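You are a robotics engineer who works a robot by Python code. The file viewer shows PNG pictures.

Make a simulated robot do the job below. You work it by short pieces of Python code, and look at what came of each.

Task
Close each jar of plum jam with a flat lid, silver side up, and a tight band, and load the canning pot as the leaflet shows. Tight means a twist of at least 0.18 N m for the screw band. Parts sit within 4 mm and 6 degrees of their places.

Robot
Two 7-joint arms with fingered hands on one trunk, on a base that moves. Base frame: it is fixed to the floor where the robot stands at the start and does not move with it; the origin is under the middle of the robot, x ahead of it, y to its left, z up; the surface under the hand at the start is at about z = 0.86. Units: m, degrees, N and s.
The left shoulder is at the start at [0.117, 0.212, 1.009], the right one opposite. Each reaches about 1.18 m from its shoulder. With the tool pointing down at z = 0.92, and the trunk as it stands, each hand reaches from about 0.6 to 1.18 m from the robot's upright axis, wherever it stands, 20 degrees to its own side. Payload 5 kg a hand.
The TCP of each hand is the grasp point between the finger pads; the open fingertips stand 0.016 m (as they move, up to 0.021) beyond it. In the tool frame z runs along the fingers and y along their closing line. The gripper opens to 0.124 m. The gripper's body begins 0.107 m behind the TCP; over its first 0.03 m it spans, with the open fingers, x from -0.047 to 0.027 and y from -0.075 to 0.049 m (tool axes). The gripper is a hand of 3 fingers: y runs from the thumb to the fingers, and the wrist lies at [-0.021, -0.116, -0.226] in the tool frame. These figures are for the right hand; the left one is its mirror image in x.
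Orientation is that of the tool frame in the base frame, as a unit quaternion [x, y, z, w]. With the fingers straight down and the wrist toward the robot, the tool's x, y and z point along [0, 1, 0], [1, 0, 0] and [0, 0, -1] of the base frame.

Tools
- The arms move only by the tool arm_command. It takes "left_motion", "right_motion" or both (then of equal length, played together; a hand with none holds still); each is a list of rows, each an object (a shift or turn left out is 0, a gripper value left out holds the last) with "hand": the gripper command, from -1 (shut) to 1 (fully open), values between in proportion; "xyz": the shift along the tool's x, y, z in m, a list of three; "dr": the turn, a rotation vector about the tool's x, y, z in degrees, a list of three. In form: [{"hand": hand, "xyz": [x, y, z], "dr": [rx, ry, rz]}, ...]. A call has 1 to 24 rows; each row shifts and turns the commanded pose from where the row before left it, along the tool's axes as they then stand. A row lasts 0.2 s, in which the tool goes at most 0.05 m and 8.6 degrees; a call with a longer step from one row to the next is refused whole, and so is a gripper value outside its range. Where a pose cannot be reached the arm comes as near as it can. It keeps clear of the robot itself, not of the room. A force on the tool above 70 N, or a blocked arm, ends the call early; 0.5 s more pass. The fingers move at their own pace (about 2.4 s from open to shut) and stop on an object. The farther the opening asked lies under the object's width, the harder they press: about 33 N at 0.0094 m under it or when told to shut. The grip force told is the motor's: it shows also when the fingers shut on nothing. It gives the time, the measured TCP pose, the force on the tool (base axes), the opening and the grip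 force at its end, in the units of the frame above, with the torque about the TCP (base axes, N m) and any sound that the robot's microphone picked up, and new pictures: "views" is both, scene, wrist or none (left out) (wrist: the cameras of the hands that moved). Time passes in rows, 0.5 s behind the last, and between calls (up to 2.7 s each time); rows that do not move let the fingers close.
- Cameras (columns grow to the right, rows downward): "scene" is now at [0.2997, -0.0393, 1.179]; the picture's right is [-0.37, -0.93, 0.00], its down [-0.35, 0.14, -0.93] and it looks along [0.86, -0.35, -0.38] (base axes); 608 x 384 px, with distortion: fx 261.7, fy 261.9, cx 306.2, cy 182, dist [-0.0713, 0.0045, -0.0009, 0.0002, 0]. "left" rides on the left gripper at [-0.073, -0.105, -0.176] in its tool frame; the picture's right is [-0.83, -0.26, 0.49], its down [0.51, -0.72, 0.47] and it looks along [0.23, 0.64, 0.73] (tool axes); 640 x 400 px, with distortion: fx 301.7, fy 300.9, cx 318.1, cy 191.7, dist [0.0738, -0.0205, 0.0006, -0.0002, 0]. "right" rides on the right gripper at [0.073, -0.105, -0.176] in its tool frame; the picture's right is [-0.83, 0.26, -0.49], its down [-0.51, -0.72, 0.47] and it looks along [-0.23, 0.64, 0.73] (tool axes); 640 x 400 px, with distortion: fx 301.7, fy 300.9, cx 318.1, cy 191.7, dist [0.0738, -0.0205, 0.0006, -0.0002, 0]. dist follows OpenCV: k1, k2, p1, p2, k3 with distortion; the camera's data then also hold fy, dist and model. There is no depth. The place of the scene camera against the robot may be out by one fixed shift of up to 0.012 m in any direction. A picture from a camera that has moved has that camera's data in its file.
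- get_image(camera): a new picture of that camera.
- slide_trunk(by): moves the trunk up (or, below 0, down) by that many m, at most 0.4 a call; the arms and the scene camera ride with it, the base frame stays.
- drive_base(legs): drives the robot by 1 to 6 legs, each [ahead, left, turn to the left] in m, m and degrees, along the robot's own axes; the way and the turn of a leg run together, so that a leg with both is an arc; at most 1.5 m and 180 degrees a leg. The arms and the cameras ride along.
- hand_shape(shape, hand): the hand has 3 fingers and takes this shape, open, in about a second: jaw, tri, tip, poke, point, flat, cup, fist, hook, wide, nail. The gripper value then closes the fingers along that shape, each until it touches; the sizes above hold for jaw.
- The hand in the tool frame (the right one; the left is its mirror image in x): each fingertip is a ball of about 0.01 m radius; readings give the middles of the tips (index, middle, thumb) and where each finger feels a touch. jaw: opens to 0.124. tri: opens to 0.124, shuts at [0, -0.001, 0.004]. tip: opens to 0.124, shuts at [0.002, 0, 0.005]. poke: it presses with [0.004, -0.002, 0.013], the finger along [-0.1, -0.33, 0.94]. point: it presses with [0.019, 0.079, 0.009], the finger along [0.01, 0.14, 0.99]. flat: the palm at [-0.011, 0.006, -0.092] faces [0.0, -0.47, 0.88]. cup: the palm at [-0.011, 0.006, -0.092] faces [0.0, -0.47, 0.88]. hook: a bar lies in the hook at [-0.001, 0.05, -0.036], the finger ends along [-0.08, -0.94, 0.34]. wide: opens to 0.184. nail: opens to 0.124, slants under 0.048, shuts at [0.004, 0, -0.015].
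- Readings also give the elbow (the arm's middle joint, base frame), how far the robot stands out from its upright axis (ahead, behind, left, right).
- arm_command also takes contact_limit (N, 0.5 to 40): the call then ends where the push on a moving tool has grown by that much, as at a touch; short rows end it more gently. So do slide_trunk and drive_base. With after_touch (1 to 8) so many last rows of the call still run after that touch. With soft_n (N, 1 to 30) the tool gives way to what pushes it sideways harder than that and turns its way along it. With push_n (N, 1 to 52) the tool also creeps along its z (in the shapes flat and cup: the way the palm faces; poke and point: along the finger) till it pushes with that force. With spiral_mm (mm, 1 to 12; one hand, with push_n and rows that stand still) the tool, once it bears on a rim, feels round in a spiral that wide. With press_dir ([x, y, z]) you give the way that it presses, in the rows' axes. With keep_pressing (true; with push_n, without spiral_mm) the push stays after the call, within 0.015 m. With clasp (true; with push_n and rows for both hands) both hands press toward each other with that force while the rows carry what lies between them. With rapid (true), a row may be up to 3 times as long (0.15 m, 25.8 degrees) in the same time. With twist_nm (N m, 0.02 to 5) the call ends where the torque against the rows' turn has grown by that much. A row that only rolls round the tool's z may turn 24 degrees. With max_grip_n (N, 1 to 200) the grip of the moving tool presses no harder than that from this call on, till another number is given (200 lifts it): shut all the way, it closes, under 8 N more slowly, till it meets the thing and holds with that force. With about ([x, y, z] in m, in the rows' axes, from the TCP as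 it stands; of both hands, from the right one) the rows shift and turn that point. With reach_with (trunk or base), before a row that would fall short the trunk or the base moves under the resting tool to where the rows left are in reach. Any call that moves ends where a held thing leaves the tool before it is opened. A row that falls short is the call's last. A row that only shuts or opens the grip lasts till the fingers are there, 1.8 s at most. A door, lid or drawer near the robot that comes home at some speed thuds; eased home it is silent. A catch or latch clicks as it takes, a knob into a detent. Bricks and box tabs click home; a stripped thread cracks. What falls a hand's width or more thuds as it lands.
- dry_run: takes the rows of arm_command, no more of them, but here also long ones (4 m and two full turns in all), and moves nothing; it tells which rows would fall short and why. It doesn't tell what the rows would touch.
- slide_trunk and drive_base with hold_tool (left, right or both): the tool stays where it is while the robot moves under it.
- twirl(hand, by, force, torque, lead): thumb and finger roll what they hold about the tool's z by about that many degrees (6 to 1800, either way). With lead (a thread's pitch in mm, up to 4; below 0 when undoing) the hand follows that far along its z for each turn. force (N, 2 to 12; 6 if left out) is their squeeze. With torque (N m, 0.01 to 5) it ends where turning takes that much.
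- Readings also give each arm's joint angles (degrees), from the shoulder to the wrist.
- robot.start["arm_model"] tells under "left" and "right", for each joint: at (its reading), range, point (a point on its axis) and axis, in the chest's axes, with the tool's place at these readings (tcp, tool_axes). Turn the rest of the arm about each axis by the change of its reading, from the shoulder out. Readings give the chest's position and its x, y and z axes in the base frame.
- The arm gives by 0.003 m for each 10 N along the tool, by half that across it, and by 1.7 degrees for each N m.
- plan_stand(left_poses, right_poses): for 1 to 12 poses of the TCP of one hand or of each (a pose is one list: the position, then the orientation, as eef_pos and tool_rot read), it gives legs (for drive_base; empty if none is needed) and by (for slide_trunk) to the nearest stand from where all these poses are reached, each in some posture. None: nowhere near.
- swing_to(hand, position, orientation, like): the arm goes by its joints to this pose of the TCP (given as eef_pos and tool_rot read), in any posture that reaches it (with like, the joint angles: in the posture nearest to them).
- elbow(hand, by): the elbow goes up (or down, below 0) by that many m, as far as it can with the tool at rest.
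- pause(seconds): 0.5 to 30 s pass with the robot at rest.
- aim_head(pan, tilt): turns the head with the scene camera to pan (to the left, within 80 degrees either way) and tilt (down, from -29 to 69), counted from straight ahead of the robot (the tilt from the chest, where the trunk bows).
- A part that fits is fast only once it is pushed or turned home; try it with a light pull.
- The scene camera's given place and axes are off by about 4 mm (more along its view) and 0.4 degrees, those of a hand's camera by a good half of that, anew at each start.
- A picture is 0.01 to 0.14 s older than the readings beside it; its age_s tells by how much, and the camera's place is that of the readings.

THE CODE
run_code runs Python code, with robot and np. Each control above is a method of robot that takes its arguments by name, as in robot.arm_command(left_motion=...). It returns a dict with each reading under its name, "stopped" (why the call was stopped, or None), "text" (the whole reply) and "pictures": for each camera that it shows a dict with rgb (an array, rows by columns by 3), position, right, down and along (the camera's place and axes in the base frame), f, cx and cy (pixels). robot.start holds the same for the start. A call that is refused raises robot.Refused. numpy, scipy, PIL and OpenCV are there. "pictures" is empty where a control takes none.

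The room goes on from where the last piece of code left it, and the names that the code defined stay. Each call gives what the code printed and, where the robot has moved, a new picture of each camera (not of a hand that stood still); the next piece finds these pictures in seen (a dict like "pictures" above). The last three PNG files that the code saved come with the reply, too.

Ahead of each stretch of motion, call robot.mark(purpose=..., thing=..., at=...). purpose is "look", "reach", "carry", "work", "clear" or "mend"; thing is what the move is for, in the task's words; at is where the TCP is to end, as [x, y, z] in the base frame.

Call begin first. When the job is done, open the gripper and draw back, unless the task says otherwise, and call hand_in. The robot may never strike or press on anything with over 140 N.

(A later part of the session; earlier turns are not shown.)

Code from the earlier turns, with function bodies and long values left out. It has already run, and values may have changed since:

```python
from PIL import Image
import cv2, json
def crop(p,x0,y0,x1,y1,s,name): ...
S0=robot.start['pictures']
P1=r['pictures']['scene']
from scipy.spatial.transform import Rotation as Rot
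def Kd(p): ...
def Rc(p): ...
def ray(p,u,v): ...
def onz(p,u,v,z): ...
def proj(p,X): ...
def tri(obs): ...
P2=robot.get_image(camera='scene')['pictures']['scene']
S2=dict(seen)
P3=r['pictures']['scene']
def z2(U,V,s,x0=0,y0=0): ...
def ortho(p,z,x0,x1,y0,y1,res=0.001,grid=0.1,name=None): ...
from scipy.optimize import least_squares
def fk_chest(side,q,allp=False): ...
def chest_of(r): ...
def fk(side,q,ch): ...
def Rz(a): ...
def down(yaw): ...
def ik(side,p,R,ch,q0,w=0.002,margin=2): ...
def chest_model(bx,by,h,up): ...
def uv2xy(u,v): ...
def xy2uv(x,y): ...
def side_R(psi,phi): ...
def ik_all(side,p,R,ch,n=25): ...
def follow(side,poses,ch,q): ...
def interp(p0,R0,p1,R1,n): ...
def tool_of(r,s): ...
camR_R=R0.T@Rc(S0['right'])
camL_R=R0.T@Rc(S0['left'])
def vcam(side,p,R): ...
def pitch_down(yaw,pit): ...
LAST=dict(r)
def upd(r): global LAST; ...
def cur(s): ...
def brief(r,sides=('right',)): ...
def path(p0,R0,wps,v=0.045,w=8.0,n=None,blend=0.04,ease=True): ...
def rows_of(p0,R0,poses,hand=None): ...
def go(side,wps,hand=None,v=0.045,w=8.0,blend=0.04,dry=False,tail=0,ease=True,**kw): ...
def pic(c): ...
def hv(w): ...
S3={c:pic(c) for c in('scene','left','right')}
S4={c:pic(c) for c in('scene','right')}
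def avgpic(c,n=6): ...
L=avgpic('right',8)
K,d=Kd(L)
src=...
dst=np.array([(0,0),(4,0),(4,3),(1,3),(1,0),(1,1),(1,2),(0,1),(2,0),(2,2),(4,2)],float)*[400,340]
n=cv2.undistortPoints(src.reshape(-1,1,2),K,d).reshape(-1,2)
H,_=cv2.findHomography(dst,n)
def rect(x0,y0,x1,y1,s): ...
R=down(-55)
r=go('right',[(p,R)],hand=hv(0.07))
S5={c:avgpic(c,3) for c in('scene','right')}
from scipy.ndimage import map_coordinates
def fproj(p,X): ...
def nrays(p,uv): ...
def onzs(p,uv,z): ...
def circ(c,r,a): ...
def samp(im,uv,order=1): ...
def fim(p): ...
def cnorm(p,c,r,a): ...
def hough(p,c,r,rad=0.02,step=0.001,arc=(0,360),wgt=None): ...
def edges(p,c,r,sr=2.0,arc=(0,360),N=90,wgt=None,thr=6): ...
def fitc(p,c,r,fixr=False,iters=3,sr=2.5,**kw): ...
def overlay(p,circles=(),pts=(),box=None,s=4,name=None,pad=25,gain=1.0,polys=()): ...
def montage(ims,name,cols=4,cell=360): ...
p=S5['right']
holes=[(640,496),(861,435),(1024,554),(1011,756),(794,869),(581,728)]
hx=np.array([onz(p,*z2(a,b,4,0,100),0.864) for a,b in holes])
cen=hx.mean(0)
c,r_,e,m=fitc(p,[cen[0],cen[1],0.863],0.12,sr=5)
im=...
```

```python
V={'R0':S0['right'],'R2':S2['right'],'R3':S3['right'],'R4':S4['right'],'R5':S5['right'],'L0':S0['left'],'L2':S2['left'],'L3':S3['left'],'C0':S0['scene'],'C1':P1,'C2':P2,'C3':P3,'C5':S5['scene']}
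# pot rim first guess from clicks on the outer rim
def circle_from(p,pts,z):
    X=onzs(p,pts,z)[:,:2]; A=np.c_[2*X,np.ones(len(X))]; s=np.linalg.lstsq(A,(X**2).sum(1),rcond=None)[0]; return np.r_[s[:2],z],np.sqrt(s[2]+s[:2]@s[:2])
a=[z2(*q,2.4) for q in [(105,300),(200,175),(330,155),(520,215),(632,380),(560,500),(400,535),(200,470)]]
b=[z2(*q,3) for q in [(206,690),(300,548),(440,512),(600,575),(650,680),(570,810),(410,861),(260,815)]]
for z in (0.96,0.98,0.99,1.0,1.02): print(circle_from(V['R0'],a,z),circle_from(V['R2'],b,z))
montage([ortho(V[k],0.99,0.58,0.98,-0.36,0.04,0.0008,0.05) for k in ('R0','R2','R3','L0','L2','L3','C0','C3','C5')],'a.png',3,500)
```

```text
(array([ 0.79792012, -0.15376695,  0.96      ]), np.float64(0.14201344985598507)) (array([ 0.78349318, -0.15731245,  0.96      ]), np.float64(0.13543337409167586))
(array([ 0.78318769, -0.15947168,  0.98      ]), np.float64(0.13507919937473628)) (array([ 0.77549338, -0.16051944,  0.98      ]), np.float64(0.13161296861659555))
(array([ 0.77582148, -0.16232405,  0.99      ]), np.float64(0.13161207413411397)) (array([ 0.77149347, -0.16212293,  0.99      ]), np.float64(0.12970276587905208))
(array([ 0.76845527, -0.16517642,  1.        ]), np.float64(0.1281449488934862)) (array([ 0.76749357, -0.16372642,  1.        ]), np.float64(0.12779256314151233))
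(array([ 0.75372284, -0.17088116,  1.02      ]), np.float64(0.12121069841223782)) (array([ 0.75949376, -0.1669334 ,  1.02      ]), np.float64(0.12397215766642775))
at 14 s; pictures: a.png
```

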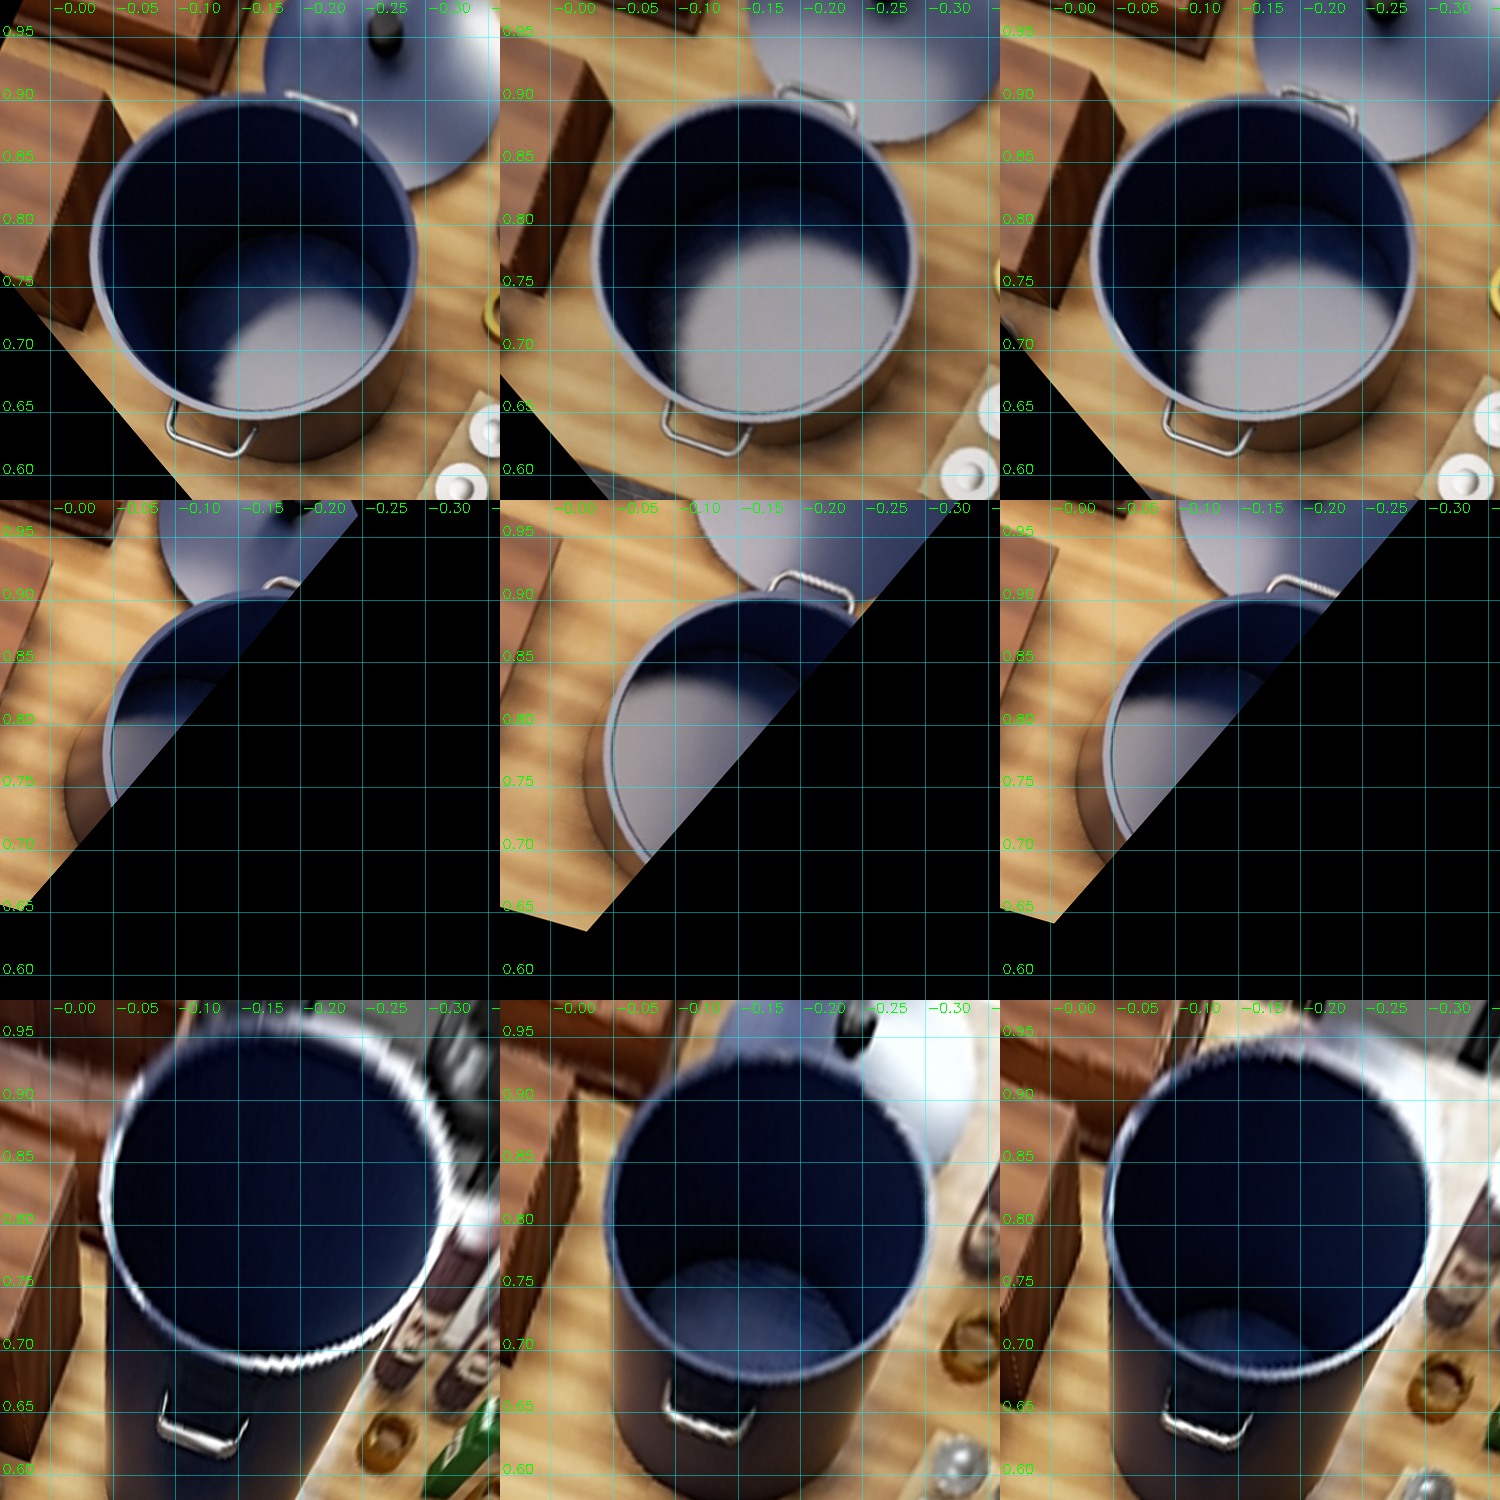

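```python
def tool_from_cam(p,side):
    M=camR_R if side=='right' else camL_R; t=np.array([0.073 if side=='right' else -0.073,-0.105,-0.176]); R=Rc(p)@M.T; return np.array(p['position'])-R@t,R
print(tool_from_cam(S5['right'],'right')[0],cur('right')[0],fk('right',LAST['right_joint angles'],chest_of(LAST))[0])
print(tool_from_cam(S4['right'],'right')[0],[0.6362,-0.6081,1.1488],fk('right',[114.4, 92.7, -62.2, 124.0, -137.7, 84.6, -111.1],chest_of(LAST))[0])
print(tool_from_cam(S3['right'],'right')[0],[0.5994,-0.3431,1.3446],fk('right',[133.4, 59.5, -44.4, 109.0, -96.0, 115.2, -137.2],chest_of(LAST))[0])
print(tool_from_cam(S0['right'],'right')[0],robot.start['right_eef_pos'],fk('right',robot.start['right_joint angles'],chest_of(robot.start))[0])
F={ # name:(centre,r,wgt,views)
'pot':((0.768,-0.164,1.0),0.128,None,['R0','R2','R3','L0','L2','L3']),
'potlid':((1.06,-0.265,0.868),0.128,(1,0,-1),['R0','R2','R3','L0','L2','L3']),
'rack':((0.5153,-0.6894,0.863),0.1204,(1,0,-1),['R5','C0','C3','C5']),
'b1':((0.803,-0.40,0.874),0.0215,(1,1,0),['R0','R2','R3']),
'b3':((0.745,-0.65,0.874),0.0215,None,['R4','R5']),
'b4':((0.77,-0.764,0.874),0.0215,None,['R0','R4','R5']),
'b5':((0.693,-0.718,0.874),0.0215,None,['R0','R3','R4','R5']),
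'b6':((1.27,0.305,0.874),0.0215,(1,1,0),['R2','L2']),
'l1':((0.617,-0.347,0.874),0.0275,(0,0,-1),['R0','R2','R3','C0','C3','C5']),
'l2':((0.677,-0.381,0.874),0.0275,(0,0,-1),['R0','R2','R3','C0','C3','C5']),
'l3':((0.583,-0.407,0.874),0.0275,(0,0,-1),['R0','R2','R3','C0','C3','C5']),
'l4':((0.643,-0.441,0.874),0.0275,(0,0,-1),['R2','R3','C0','C3','C5']),
}
OBS=[];ims=[]
for n_,(c0,r0,wgt,vs) in F.items():
    for k in vs:
        p=V[k]; c=np.array(c0)+([0.028,-0.008,0] if k[0]=='C' else [0,0,0])
        if n_[0]=='l' and k[0]=='C': w=(1,0,-1)
        else: w=wgt
        if n_=='pot': w=(0.5,0,-1)
        c=hough(p,c,r0,rad=0.012,wgt=w); c,r_,e,m=fitc(p,c,r0,wgt=w,sr=2)
        OBS.append([n_,k,e]); print(n_,k,c.round(4),round(r_,4),len(e),round(m,2))
        im=overlay(p,[],e,box=(int(e[:,0].min()-6),int(e[:,1].min()-6),int(e[:,0].max()+7),int(e[:,1].max()+7)),s=300/(np.ptp(e,axis=0).max()+13))
        for q in e:
            u=(q-[int(e[:,0].min()-6),int(e[:,1].min()-6)]+0.5)*300/(np.ptp(e,axis=0).max()+13)-0.5; cv2.circle(im,(int(u[0]),int(u[1])),2,(0,255,0),-1)
        cv2.putText(im,n_+k,(3,20),0,0.7,(255,0,0),2); ims.append(im)
montage(ims,'a.png',8,190)
```

```text
[ 0.43795551 -0.6802696   1.08710801] [ 0.4369 -0.6795  1.0868] [ 0.43680645 -0.68049475  1.08709112]
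[ 0.63623165 -0.6091801   1.14825289] [0.6362, -0.6081, 1.1488] [ 0.63571223 -0.60969749  1.14632993]
[ 0.60042461 -0.34349375  1.34475888] [0.5994, -0.3431, 1.3446] [ 0.60030673 -0.34412823  1.34587902]
[ 0.60109671 -0.34374834  1.1936    ] [0.6013, -0.343, 1.1929] [ 0.60070763 -0.3427766   1.19310597]
pot R0 [ 0.7689 -0.1658  1.    ] 0.1282 61 0.15
pot R2 [ 0.7694 -0.1649  1.    ] 0.1292 75 0.21
pot R3 [ 0.7698 -0.1649  1.    ] 0.1289 68 0.17
pot L0 [ 0.774  -0.1636  1.    ] 0.1257 16 0.1
pot L2 [ 0.7752 -0.1694  1.    ] 0.1293 34 0.16
pot L3 [ 0.7731 -0.1704  1.    ] 0.131 24 0.13
potlid R0 [ 1.0616 -0.2678  0.868 ] 0.13 56 0.42
potlid R2 [ 1.0614 -0.2664  0.868 ] 0.1299 66 0.38
potlid R3 [ 1.0621 -0.267   0.868 ] 0.1301 66 0.58
potlid L0 [ 1.0663 -0.2805  0.868 ] 0.1343 30 0.14
potlid L2 [ 1.0667 -0.2785  0.868 ] 0.1313 53 0.35
potlid L3 [ 1.065  -0.2773  0.868 ] 0.1312 51 0.31
rack R5 [ 0.5153 -0.6892  0.863 ] 0.1204 61 0.16
rack C0 [ 0.532  -0.7242  0.863 ] 0.127 34 0.31
rack C3 [ 0.5342 -0.7092  0.863 ] 0.1216 65 0.88
rack C5 [ 0.5335 -0.7147  0.863 ] 0.1237 48 0.59
b1 R0 [ 0.8032 -0.4007  0.874 ] 0.0215 84 0.02
b1 R2 [ 0.8034 -0.4007  0.874 ] 0.0212 90 0.3
b1 R3 [ 0.8034 -0.4001  0.874 ] 0.0213 90 0.02
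b3 R4 [ 0.7461 -0.6506  0.874 ] 0.0213 88 0.34
b3 R5 [ 0.7492 -0.6509  0.874 ] 0.0214 80 0.23
b4 R0 [ 0.7708 -0.7692  0.874 ] 0.0214 80 0.36
b4 R4 [ 0.7737 -0.7659  0.874 ] 0.0213 81 0.24
b4 R5 [ 0.7768 -0.7668  0.874 ] 0.0213 86 0.25
b5 R0 [ 0.6918 -0.7235  0.874 ] 0.0215 80 0.31
b5 R3 [ 0.6855 -0.7072  0.874 ] 0.0226 47 0.6
b5 R4 [ 0.695  -0.7206  0.874 ] 0.0213 87 0.34
b5 R5 [ 0.6981 -0.7213  0.874 ] 0.0215 86 0.22
b6 R2 [1.2685 0.3031 0.874 ] 0.0209 90 0.41
b6 L2 [1.2812 0.2929 0.874 ] 0.0215 80 0.4
l1 R0 [ 0.6173 -0.3468  0.874 ] 0.0275 90 0.08
l1 R2 [ 0.6161 -0.3467  0.874 ] 0.0272 82 0.11
l1 R3 [ 0.6169 -0.3459  0.874 ] 0.0273 90 0.19
l1 C0 [ 0.6498 -0.3647  0.874 ] 0.0282 68 0.37
l1 C3 [ 0.6463 -0.3587  0.874 ] 0.0279 81 0.45
l1 C5 [ 0.6472 -0.3612  0.874 ] 0.0279 84 0.44
l2 R0 [ 0.6783 -0.3822  0.874 ] 0.0273 77 0.2
l2 R2 [ 0.6771 -0.3818  0.874 ] 0.0272 84 0.26
l2 R3 [ 0.6778 -0.3813  0.874 ] 0.0273 84 0.22
l2 C0 [ 0.7132 -0.4024  0.874 ] 0.0283 71 0.41
l2 C3 [ 0.7092 -0.396   0.874 ] 0.0278 90 0.45
l2 C5 [ 0.7101 -0.3977  0.874 ] 0.0282 74 0.57
l3 R0 [ 0.5827 -0.4061  0.874 ] 0.0275 86 0.16
l3 R2 [ 0.5819 -0.4057  0.874 ] 0.0271 89 0.23
l3 R3 [ 0.5823 -0.4051  0.874 ] 0.0271 85 0.21
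l3 C0 [ 0.6134 -0.4254  0.874 ] 0.0286 58 0.3
l3 C3 [ 0.6111 -0.4188  0.874 ] 0.0277 76 0.46
l3 C5 [ 0.6114 -0.421   0.874 ] 0.0282 71 0.4
l4 R2 [ 0.6429 -0.4411  0.874 ] 0.0272 85 0.21
l4 R3 [ 0.6432 -0.4403  0.874 ] 0.0271 69 0.23
l4 C0 [ 0.6771 -0.4632  0.874 ] 0.0285 67 0.25
l4 C3 [ 0.6734 -0.456   0.874 ] 0.028 88 0.64
l4 C5 [ 0.6746 -0.4581  0.874 ] 0.0279 79 0.51
at 14 s; pictures: a.png
```

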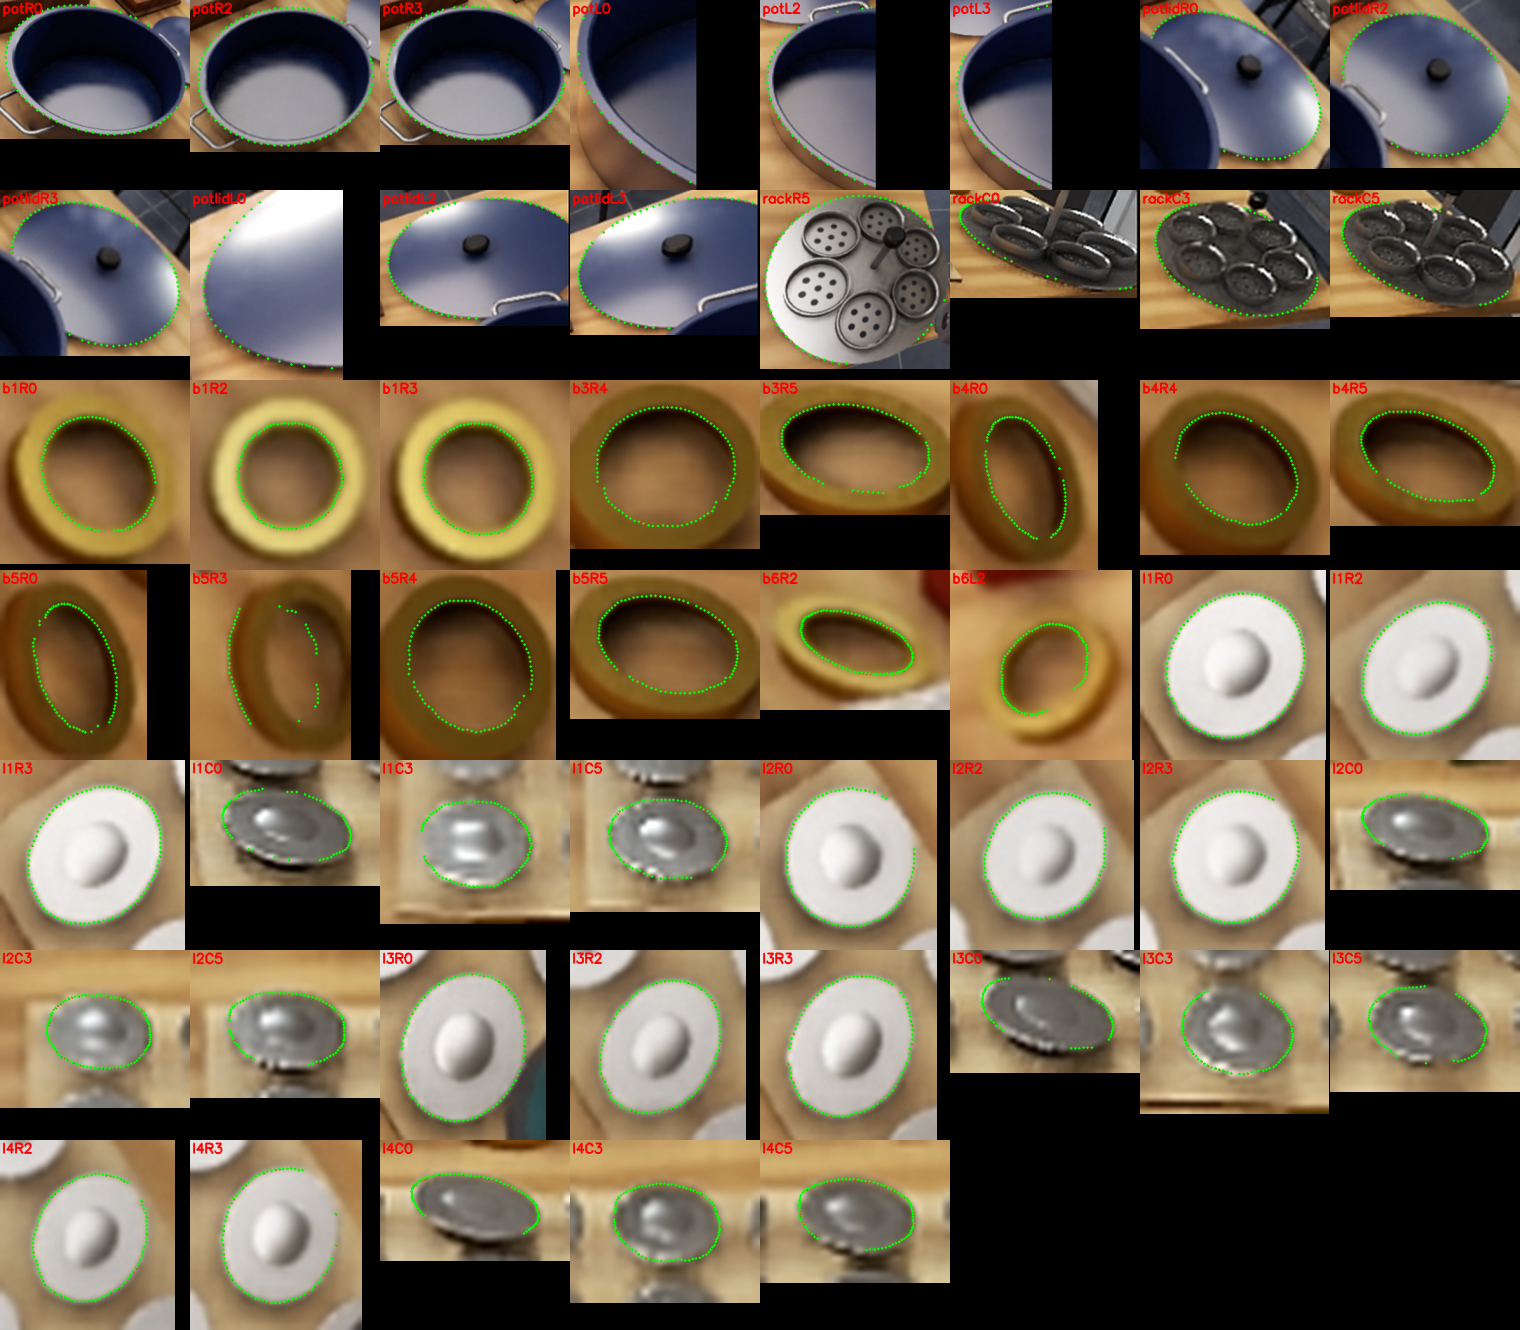

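```python
OBS=[o for o in OBS if (o[0],o[1]) not in [('b5','R3'),('rack','C0'),('pot','L0')]]
PTS={'boxc':[('R0',z2(62,242,2.4)),('R2',z2(157,577,3)),('L0',z2(1167,668,2.4)),('L2',z2(1223,934,4.5,230,110)),('C0',z2(1035,667,6,0,130)),('C1',z2(1141,615,2.5)),('C2',z2(1083,806,2.5)),('C3',z2(247,559,3,100,40))],
 'boxtb':[('R0',z2(352,103,2.4)),('R2',z2(413,427,3)),('L0',z2(1085,334,2.4)),('L2',z2(1108,488,4.5,230,110)),('C0',z2(1194,265,6,0,130)),('C1',z2(1257,476,2.5))],
 'board':[('R0',z2(434,752,2.4)),('R2',z2(470,1019,3)),('C0',z2(208,459,4,320,140))]}
CAL={k:np.zeros(6) for k in 'RLC'}; CSH=np.zeros(3)
def corr(p,k,cal=None,sh=None,dv=None):
    x=(CAL if cal is None else cal)[k]; R=Rc(p); q=dict(p)
    pos=np.array(p['position'])+R@x[3:]; Rn=R@Rot.from_rotvec(x[:3]).as_matrix()
    if k=='C': pos=pos+(CSH if sh is None else sh)
    if dv is not None: pos=pos+dv[3:]; Rn=Rot.from_rotvec(dv[:3]).as_matrix()@Rn
    q['position']=pos; q['right'],q['down'],q['along']=Rn.T; return q
def grp(n): return 'b' if n[0]=='b' and n[1].isdigit() else 'l' if n[0]=='l' and n[1].isdigit() else n
def BA(F,OBS,PTS,V,priors=(),verbose=True):
    names=[n for n in F if any(o[0]==n for o in OBS)]; gs=sorted({grp(n) for n in names}); vs=sorted({o[1] for o in OBS}|{k for P in PTS.values() for k,_ in P})
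    idx={};x0=[];sc=[]
    def add(k,v,s): idx[k]=slice(len(x0),len(x0)+len(v)); x0.extend(v); sc.extend([s]*len(v))
    for k in 'RLC': add('cal'+k,CAL[k],1e-3)
    add('sh',CSH,1e-3)
    for k in vs: add('v'+k,np.zeros(6),1e-3)
    for n in names: add(n,F[n][0][:2],1e-3)
    for g in gs:
        n=[n for n in names if grp(n)==g][0]; add('g'+g,[F[n][0][2],F[n][1]],1e-3)
    for n,P in PTS.items(): add('p'+n,tri([(corr(V[k],k[0]),*uv) for k,uv in P])[0],1e-3)
    pre=[]
    for n,k,e in OBS:
        e=e[::max(1,len(e)//30)]; z=F[n][0][2]; X=onzs(V[k],e,z); c=X.mean(0); rad=X-np.r_[circle_from(V[k],e,z)[0]]; rad/=np.linalg.norm(rad,axis=1)[:,None]
        tg=np.c_[-rad[:,1],rad[:,0],0*rad[:,0]]; u0=fproj(V[k],X); du=fproj(V[k],X+1e-3*rad)-u0; dt=fproj(V[k],X+1e-3*tg)-u0; dt/=np.linalg.norm(dt,axis=1)[:,None]
        ppm=np.abs(du[:,0]*dt[:,1]-du[:,1]*dt[:,0])*1000; pre.append((n,k,nrays(V[k],e),ppm))
    def res(x,det=False):
        cal={k:x[idx['cal'+k]] for k in 'RLC'}; cams={k:corr(V[k],k[0],cal,x[idx['sh']],x[idx['v'+k]]) for k in vs}; RR={k:Rc(c) for k,c in cams.items()}; out=[];D=[]
        for n,k,nr,ppm in pre:
            z,r=x[idx['g'+grp(n)]]; w=nr@RR[k].T; o=cams[k]['position']; X=o[:2]+w[:,:2]*((z-o[2])/w[:,2])[:,None]
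            d=(np.linalg.norm(X-x[idx[n]],axis=1)-r)*ppm; D.append((n,k,round(float(np.sqrt((d**2).mean())),2))); d=d-0.6*d.mean()
            out.append(d/(0.4 if k[0]=='C' else 0.2)*np.sqrt(5/len(d)))
        for n,P in PTS.items():
            for k,uv in P:
                d=fproj(cams[k],x[idx['p'+n]])-uv; out.append(d/0.6); D.append((n,k,d.round(1).tolist()))
        for k in 'RLC':
            s=1.0 if k=='C' else 0.6; out.append(cal[k][:3]/np.radians(0.35*s)); out.append(cal[k][3:]/(np.array([0.003,0.003,0.006])*s))
        out.append(x[idx['sh']]/0.007)
        for k in vs: out.append(x[idx['v'+k]]/np.array([5e-4]*3+[3e-4]*3))
        for key,j,val,sg in priors: out.append([(x[idx[key]][j]-val)/sg])
        return D if det else np.concatenate(out)
    s=least_squares(res,np.array(x0,float),x_scale=np.array(sc),loss='soft_l1',f_scale=1.5,max_nfev=30)
    cov=np.linalg.inv(s.jac.T@s.jac); sd=np.sqrt(np.diag(cov)); out={k:s.x[v] for k,v in idx.items()}
    if verbose:
        for k,v in idx.items():
            if k[0]!='v': print(k,(s.x[v]*1000).round(1),'+-',(sd[v]*1000).round(1))
        print([d for d in res(s.x,True) if np.abs(d[2]).max()>0.45], s.cost)
    return out
B=BA(F,OBS,PTS,V)
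```

```text
calR [ 0.2  2.7  2.3  4.2 -0.2  4.8] +- [1.2 1.4 1.3 1.1 1.1 1. ]
calL [-5.6 -2.3 -2.7  1.1 -1.6  2.7] +- [1.8 1.7 1.7 1.4 1.4 1.6]
calC [-8.7 -1.3 -1.4  0.2  0.9 -3.3] +- [2.2 2.4 1.8 2.2 2.6 1.4]
sh [-8.6 -2.5 -4.7] +- [2.  2.  2.8]
pot [ 777.5 -170. ] +- [1.2 1.2]
potlid [1067.  -273.6] +- [1.7 1.6]
rack [ 512.7 -695. ] +- [1.1 1.5]
b1 [ 808.7 -406.2] +- [1.3 1.4]
b3 [ 747.8 -658.7] +- [1.2 1.6]
b4 [ 775.2 -774.9] +- [1.3 1.9]
b5 [ 696.3 -729. ] +- [1.1 1.7]
b6 [1277.8  296.1] +- [2.6 1.9]
l1 [ 621.  -350.8] +- [1.1 1.1]
l2 [ 681.3 -385.9] +- [1.2 1.2]
l3 [ 586.7 -409.2] +- [1.  1.2]
l4 [ 647.  -444.5] +- [1.1 1.3]
gb [873.1  21.5] +- [1.6 0.1]
gl [879.1  27. ] +- [2.  0.1]
gpot [995.2 129.9] +- [1.5 0.3]
gpotlid [868.2 130.2] +- [1.7 0.4]
grack [866.4 119.2] +- [2.3 0.7]
pboxc [796.6  52.3 861.9] +- [1.6 1.3 2. ]
pboxtb [972.9 -14.9 935.3] +- [1.9 1.4 1.9]
pboard [ 609.5 -302.6  862.1] +- [1.3 1.2 2.7]
[('boxc', 'R2', [0.5, 0.6]), ('boxc', 'C3', [-0.5, 0.1]), ('boxtb', 'R2', [-0.2, -0.5]), ('boxtb', 'L0', [-0.1, -0.6]), ('boxtb', 'C1', [0.8, 0.3]), ('board', 'R0', [0.1, -0.5])] 88.46991885974793
at 14 s; pictures: none, as the robot has not moved
```

```python
def setcal(B):
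    global CSH
    for k in 'RLC': CAL[k]=B['cal'+k].copy()
    CSH=B['sh'].copy()
    for n in list(F):
        if n in B: F[n]=((*B[n],B['g'+grp(n)][0]),B['g'+grp(n)][1],*F[n][2:])
setcal(B)
def cp(k): return corr(V[k],k[0])
p=cp('R5')
hx=np.array([onz(p,*z2(a,b,4,0,100),0.8645) for a,b in holes]); cen=hx.mean(0); print(cen,np.linalg.norm(hx-cen,axis=1),np.degrees(np.arctan2(*(hx-cen)[:,1::-1].T)))
for z in (0.97,0.975,0.98): print(z,onz(p,*z2(932,489,4,0,100),z))
kc=np.array([0.5128,-0.6945])
a=overlay(p,[((*kc,0.976),0.012),((*kc,0.962),0.012)],s=12,pad=12,gain=2.5)
b=overlay(cp('C0'),[((*kc,0.976),0.012),((*kc,0.962),0.012)],s=16,pad=12,gain=2)
c=overlay(cp('C5'),[((*kc,0.976),0.012),((*kc,0.962),0.012)],s=16,pad=12,gain=2)
pc=F['pot'][0]
d=overlay(cp('R0'),[(pc,0.13),(pc,0.123),((pc[0],pc[1],0.864),0.123)],s=4,pad=30,gain=2.0,name='b.png')
montage([a,b,c],'a.png',3,500)
print(tri([(cp('R0'),*z2(77,446,2.4)),(cp('R2'),*z2(186,801,3))]),tri([(cp('R0'),*z2(165,527,2.4)),(cp('R2'),*z2(248,866,3))]))
```

```text
[ 0.51377351 -0.69595498  0.8645    ] [0.07186898 0.07139764 0.07145166 0.07158779 0.07151747 0.07148387] [  25.29649644  -34.6554153   -94.63733318 -154.60143846  145.45730245
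   85.46957973]
0.97 [ 0.5150852  -0.69833569  0.97      ]
0.975 [ 0.51371309 -0.6959231   0.975     ]
0.98 [ 0.51234098 -0.69351051  0.98      ]
(array([ 0.64669042, -0.09307293,  0.96602063]), [array([ 0.29, -0.05]), array([-0.17,  0.05])]) (array([ 0.62657272, -0.1451155 ,  0.97448112]), [array([-0.79,  0.12]), array([ 0.47, -0.13])])
at 14 s; pictures: b.png, a.png
```

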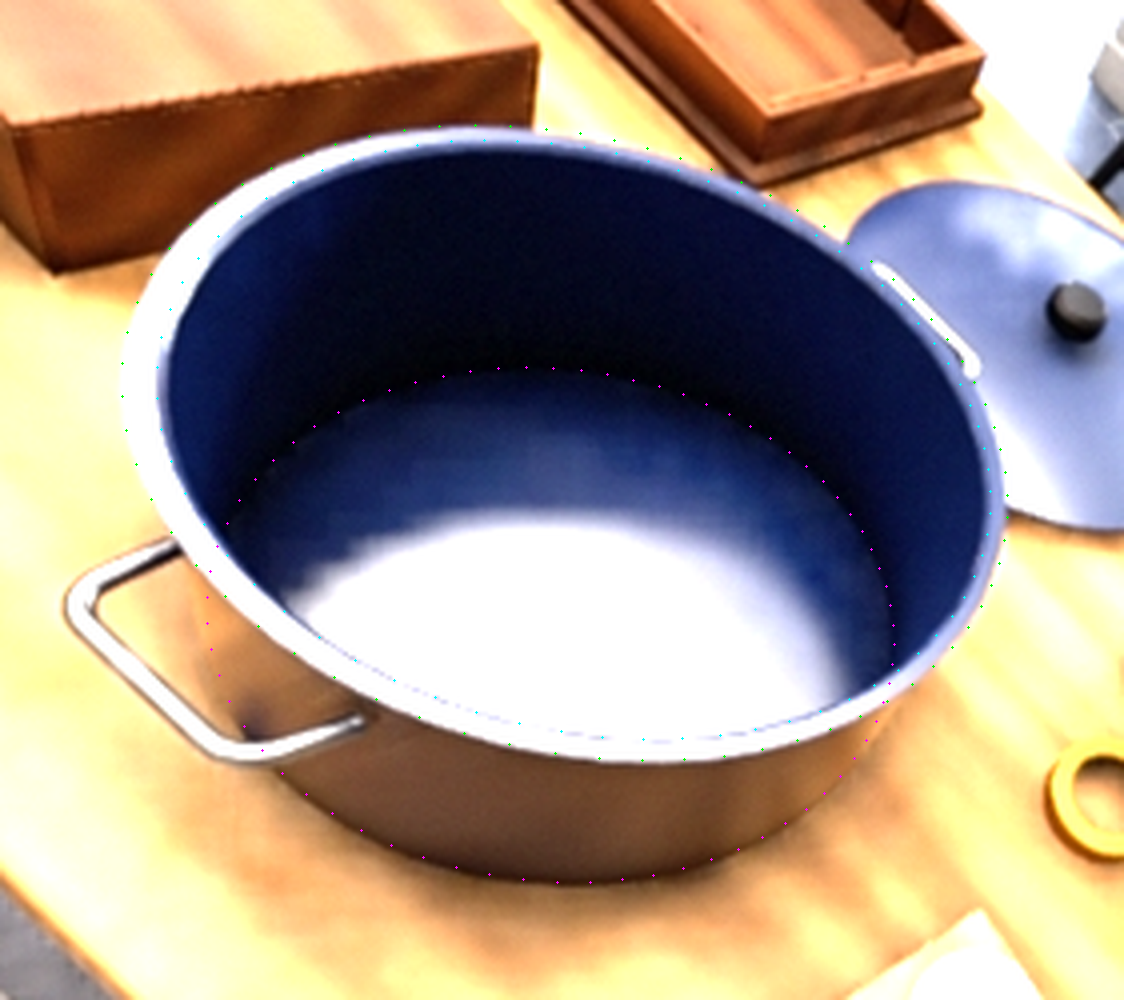

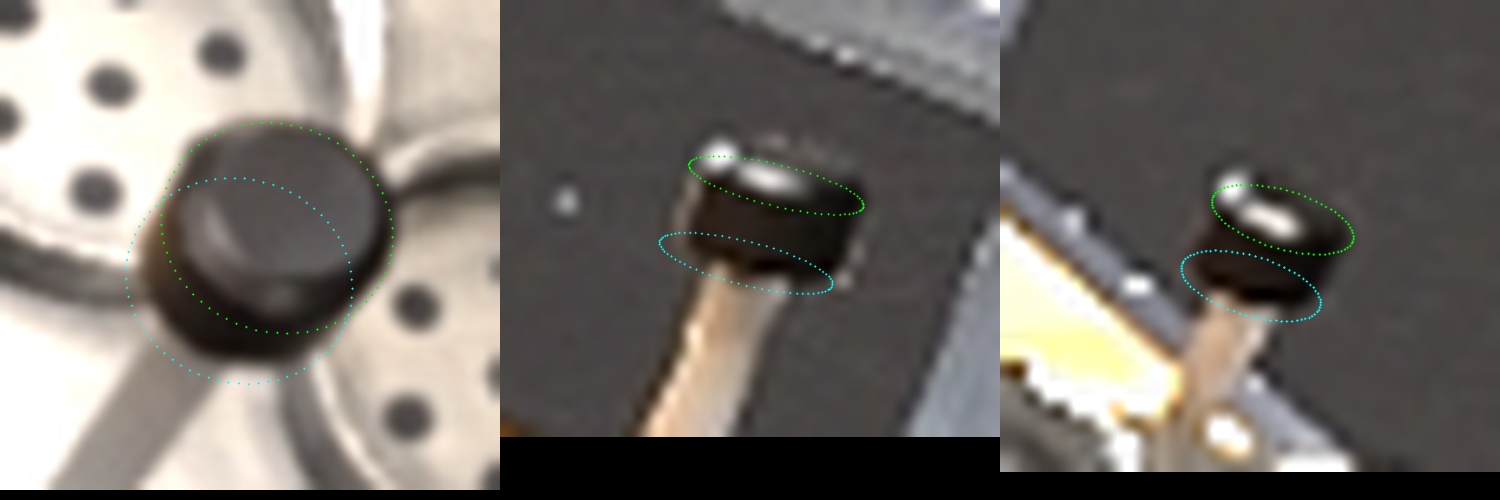

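```python
R=down(-55); kc=np.array([0.5135,-0.6955,0.9725]); g=kc-R@[-0.0035,0.002,0]
robot.mark(purpose="reach", thing="rack", at=g.tolist())
r=go('right',[(g+[0,0,0.05],R),(g,R)],hand=hv(0.05),v=0.035,blend=0.025); brief(r); print(g)
V['R6']=avgpic('right',3); print(tool_from_cam(V['R6'],'right')[0])
overlay(cp('R6'),[((*kc[:2],0.976),0.011),((*kc[:2],0.8645),0.12)],s=4,box=(60,150,400,400),name='a.png');
```

```text
t 15.5 stopped: None
  right [ 0.515  -0.69    0.9738] yaw -55.2 tilt 0.3 F [0.0, -1.0, -1.4] T [0.04, 0.03, -0.02] w 0.0501 gf 0.1
     tips [[0.0083, 0.0341, 0.0049], [-0.0154, 0.0351, 0.0052], [-0.0014, -0.0361, 0.0034]] q [109.4, 105.7, -74.0, 119.4, -120.5, 78.7, -107.3] elb [-0.0054, -0.6816, 1.1867]
  | right joints allow a turn about the tool's z of: [50.0, -50.0]
[ 0.51521988 -0.69185418  0.9725    ]
[ 0.51609869 -0.69108128  0.97279029]
at 15 s; pictures: scene, right, a.png
```

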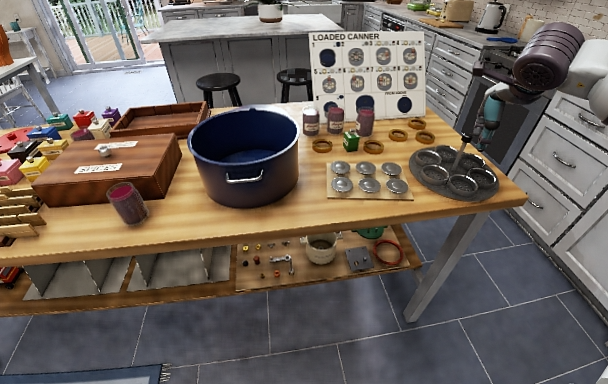

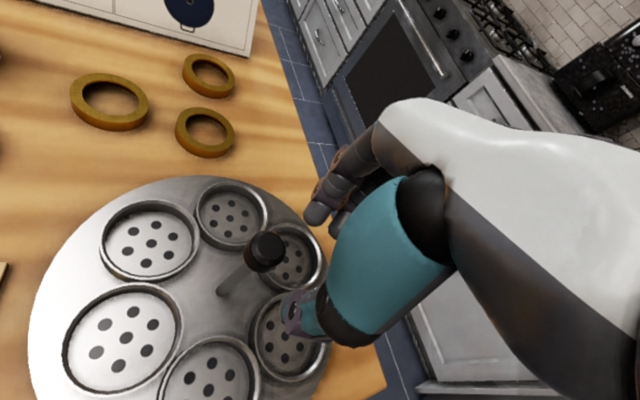

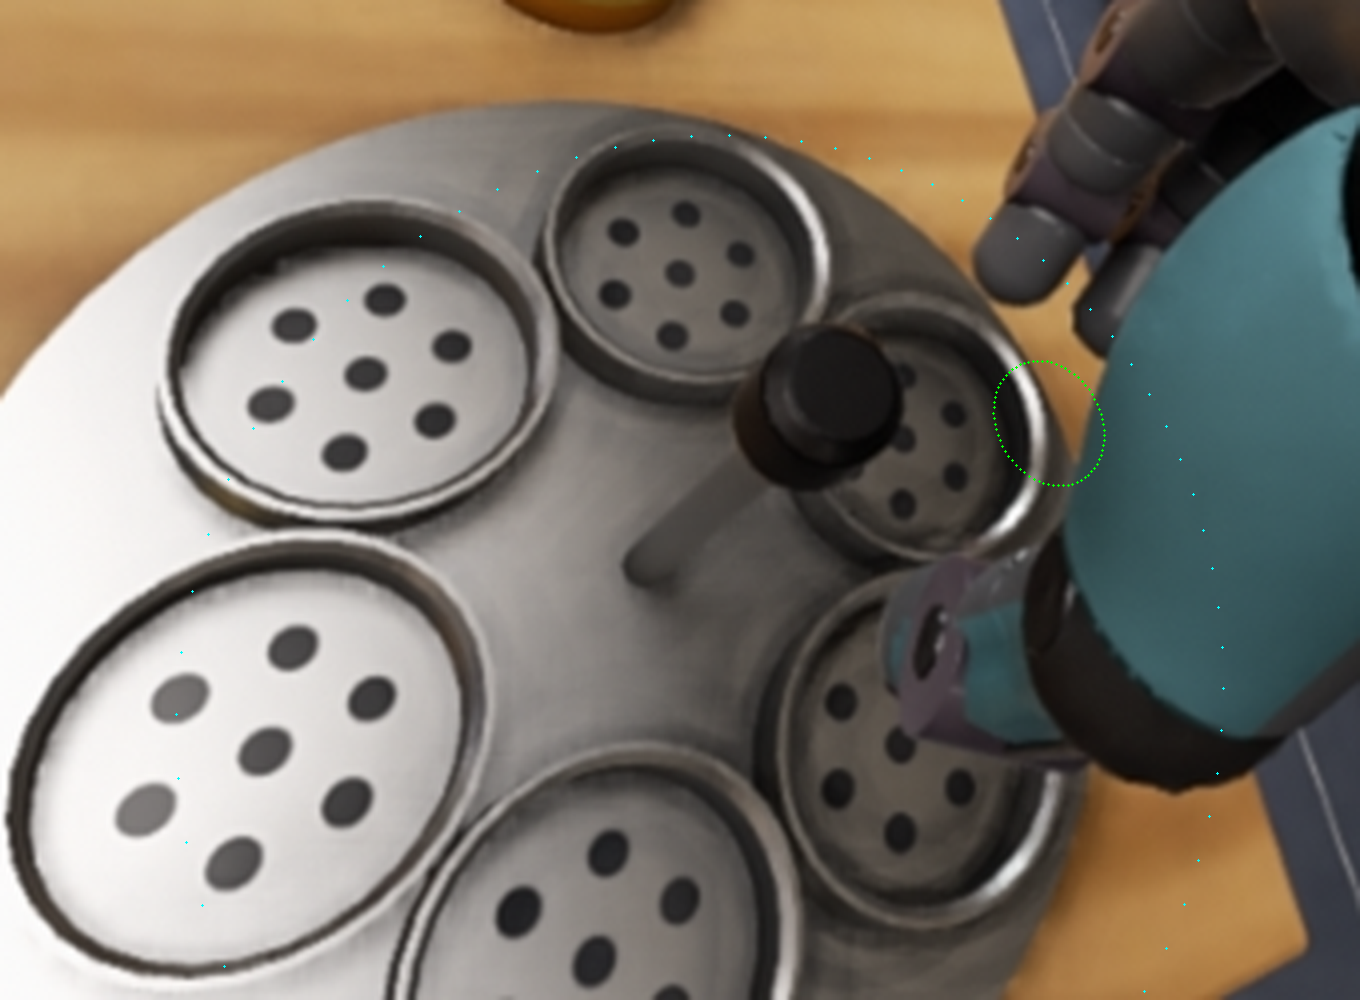

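```python
p=cp('R6')
holes6=[(366,374),(679,273),(901,438),(900,745),(594,962),(265,751)]
hx=np.array([onz(p,*z2(a,b,4,60,150),0.8645) for a,b in holes6]); cen=hx.mean(0); print(cen,np.linalg.norm(hx-cen,axis=1),np.degrees(np.arctan2(*(hx-cen)[:,1::-1].T)))
print('knob',onz(p,*z2(843,385,4,60,150),0.976))
print('shift in tool axes',R.T@(cen-[0.5135,-0.6955,0.8645]))
for q,_ in path(np.array([0.4369,-0.6795,1.0868]),R,[(g+[0,0,0.05],R),(g,R)],v=0.035,blend=0.025): print((R.T@(q-g)).round(4))
print(r['text'])
S6=avgpic('scene',3); V['C6']=S6
montage([np.array(crop(V['C5'],380,40,560,220,4,'a.png')),np.array(crop(S6,380,40,560,220,4,'a.png'))],'a.png',2,720)
```

```text
[ 0.5356605  -0.66286913  0.8645    ] [0.07170054 0.07194987 0.07141277 0.07188724 0.07193742 0.0716512 ] [  25.40491403  -34.53394028  -94.33029752 -154.56777675  145.56696962
   85.51137071]
knob [ 0.53605326 -0.66483829  0.976     ]
shift in tool axes [ 3.68691108e-02 -1.40189031e-02  1.11022302e-16]
[-0.0488 -0.047  -0.1049]
[-0.0321 -0.031  -0.0862]
[-0.0155 -0.0149 -0.0674]
[-0.0025 -0.0024 -0.0442]
[-0.      0.     -0.0149]
[0. 0. 0.]
clock: 15.5
left_eef_pos: [0.7761, 0.1562, 1.3077]
left_tool_rot: [0.708, 0.706, 0.0, 0.0]
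left_wrist_force: [0.3, -0.6, 0.7]
left_wrist_torque: [-0.01, 0.0, 0.0]
left_gripper_width: 0.1233
left_gripper_force: 0.1
left_shape: jaw
left_fingertips: [[-0.0088, 0.0707, 0.0036], [0.0156, 0.0701, 0.0049], [-0.0004, -0.0716, 0.0021]]
left_joint angles: [137.3, 37.7, -62.5, 92.6, -107.4, 103.5, -131.5]
left_elbow: [0.4669, 0.48, 1.2718]
right_eef_pos: [0.515, -0.69, 0.9738]
right_tool_rot: [0.954, 0.299, -0.001, 0.002]
right_wrist_force: [0.0, -1.0, -1.4]
right_wrist_torque: [0.04, 0.03, -0.02]
right_gripper_width: 0.0501
right_gripper_force: 0.1
right_shape: jaw
right_fingertips: [[0.0083, 0.0341, 0.0049], [-0.0154, 0.0351, 0.0052], [-0.0014, -0.0361, 0.0034]]
right_joint angles: [109.4, 105.7, -74.0, 119.4, -120.5, 78.7, -107.3]
right_elbow: [-0.0054, -0.6816, 1.1867]
right joints allow a turn about the tool's z of: [50.0, -50.0]
trunk travel left (down, up): [-0.35, 0.213]
robot x, y, heading: [-0.002, 0.003, 0.0]
stands out: [0.872, 0.285, 0.574, 0.773]
chest position: [0.0701, 0.0004, 1.1666]
chest axes: [[0.8422, 0.0, -0.5392], [0.0, 1.0, 0.0], [0.5392, 0.0, 0.8422]]
head pan, tilt: [-28.0, 40.1]
at 15 s; pictures: a.png
```

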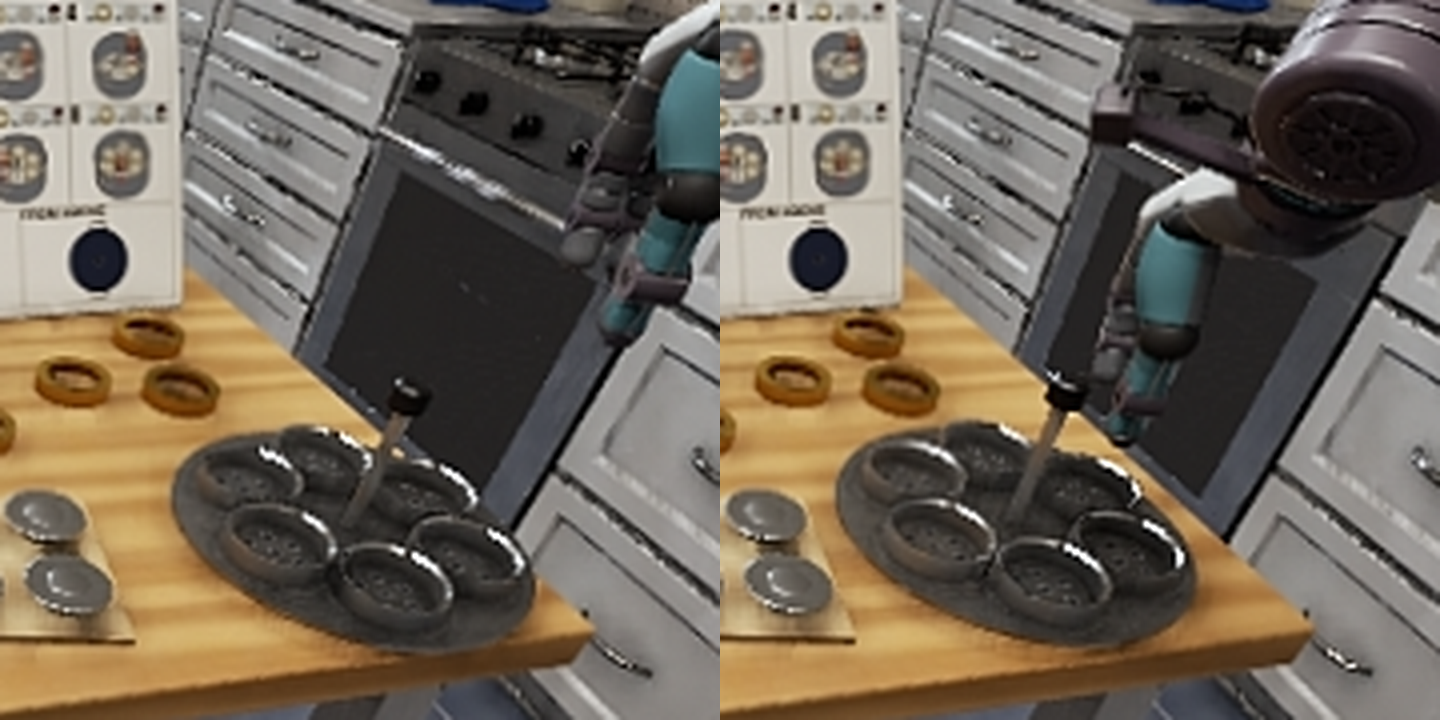

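```python
kc=np.array([0.5357,-0.6632,0.9725]); g=kc-R@[-0.0035,0.002,0]; p0,_=cur('right')
robot.mark(purpose="mend", thing="rack (it stands 4 cm from where it was)", at=g.tolist())
r=go('right',[(p0+R@[0.008,-0.010,0.001],R),(g,R)],v=0.02,blend=0.008); brief(r); print(g)
V['R7']=avgpic('right',3); print(tool_from_cam(V['R7'],'right')[0])
overlay(cp('R7'),[((*kc[:2],0.976),0.011),((*kc[:2],0.8645),0.12)],s=4,box=(60,150,400,400),name='a.png');
```

```text
t 16.6 stopped: None
  right [ 0.5392 -0.6625  0.9725] yaw -54.7 tilt 0.3 F [0.4, 0.2, -0.7] T [-0.01, -0.03, -0.02] w 0.05 gf 0.0
     tips [[0.0083, 0.0341, 0.0049], [-0.0154, 0.0351, 0.0052], [-0.0005, -0.0359, 0.0036]] q [112.2, 101.9, -76.3, 120.0, -121.6, 81.5, -104.7] elb [0.0219, -0.6883, 1.1802]
  | right joints allow a turn about the tool's z of: [40.0, -50.0]
[ 0.53741988 -0.65955418  0.9725    ]
[ 0.53954201 -0.66296824  0.97287492]
at 17 s; pictures: scene, right, a.png
```

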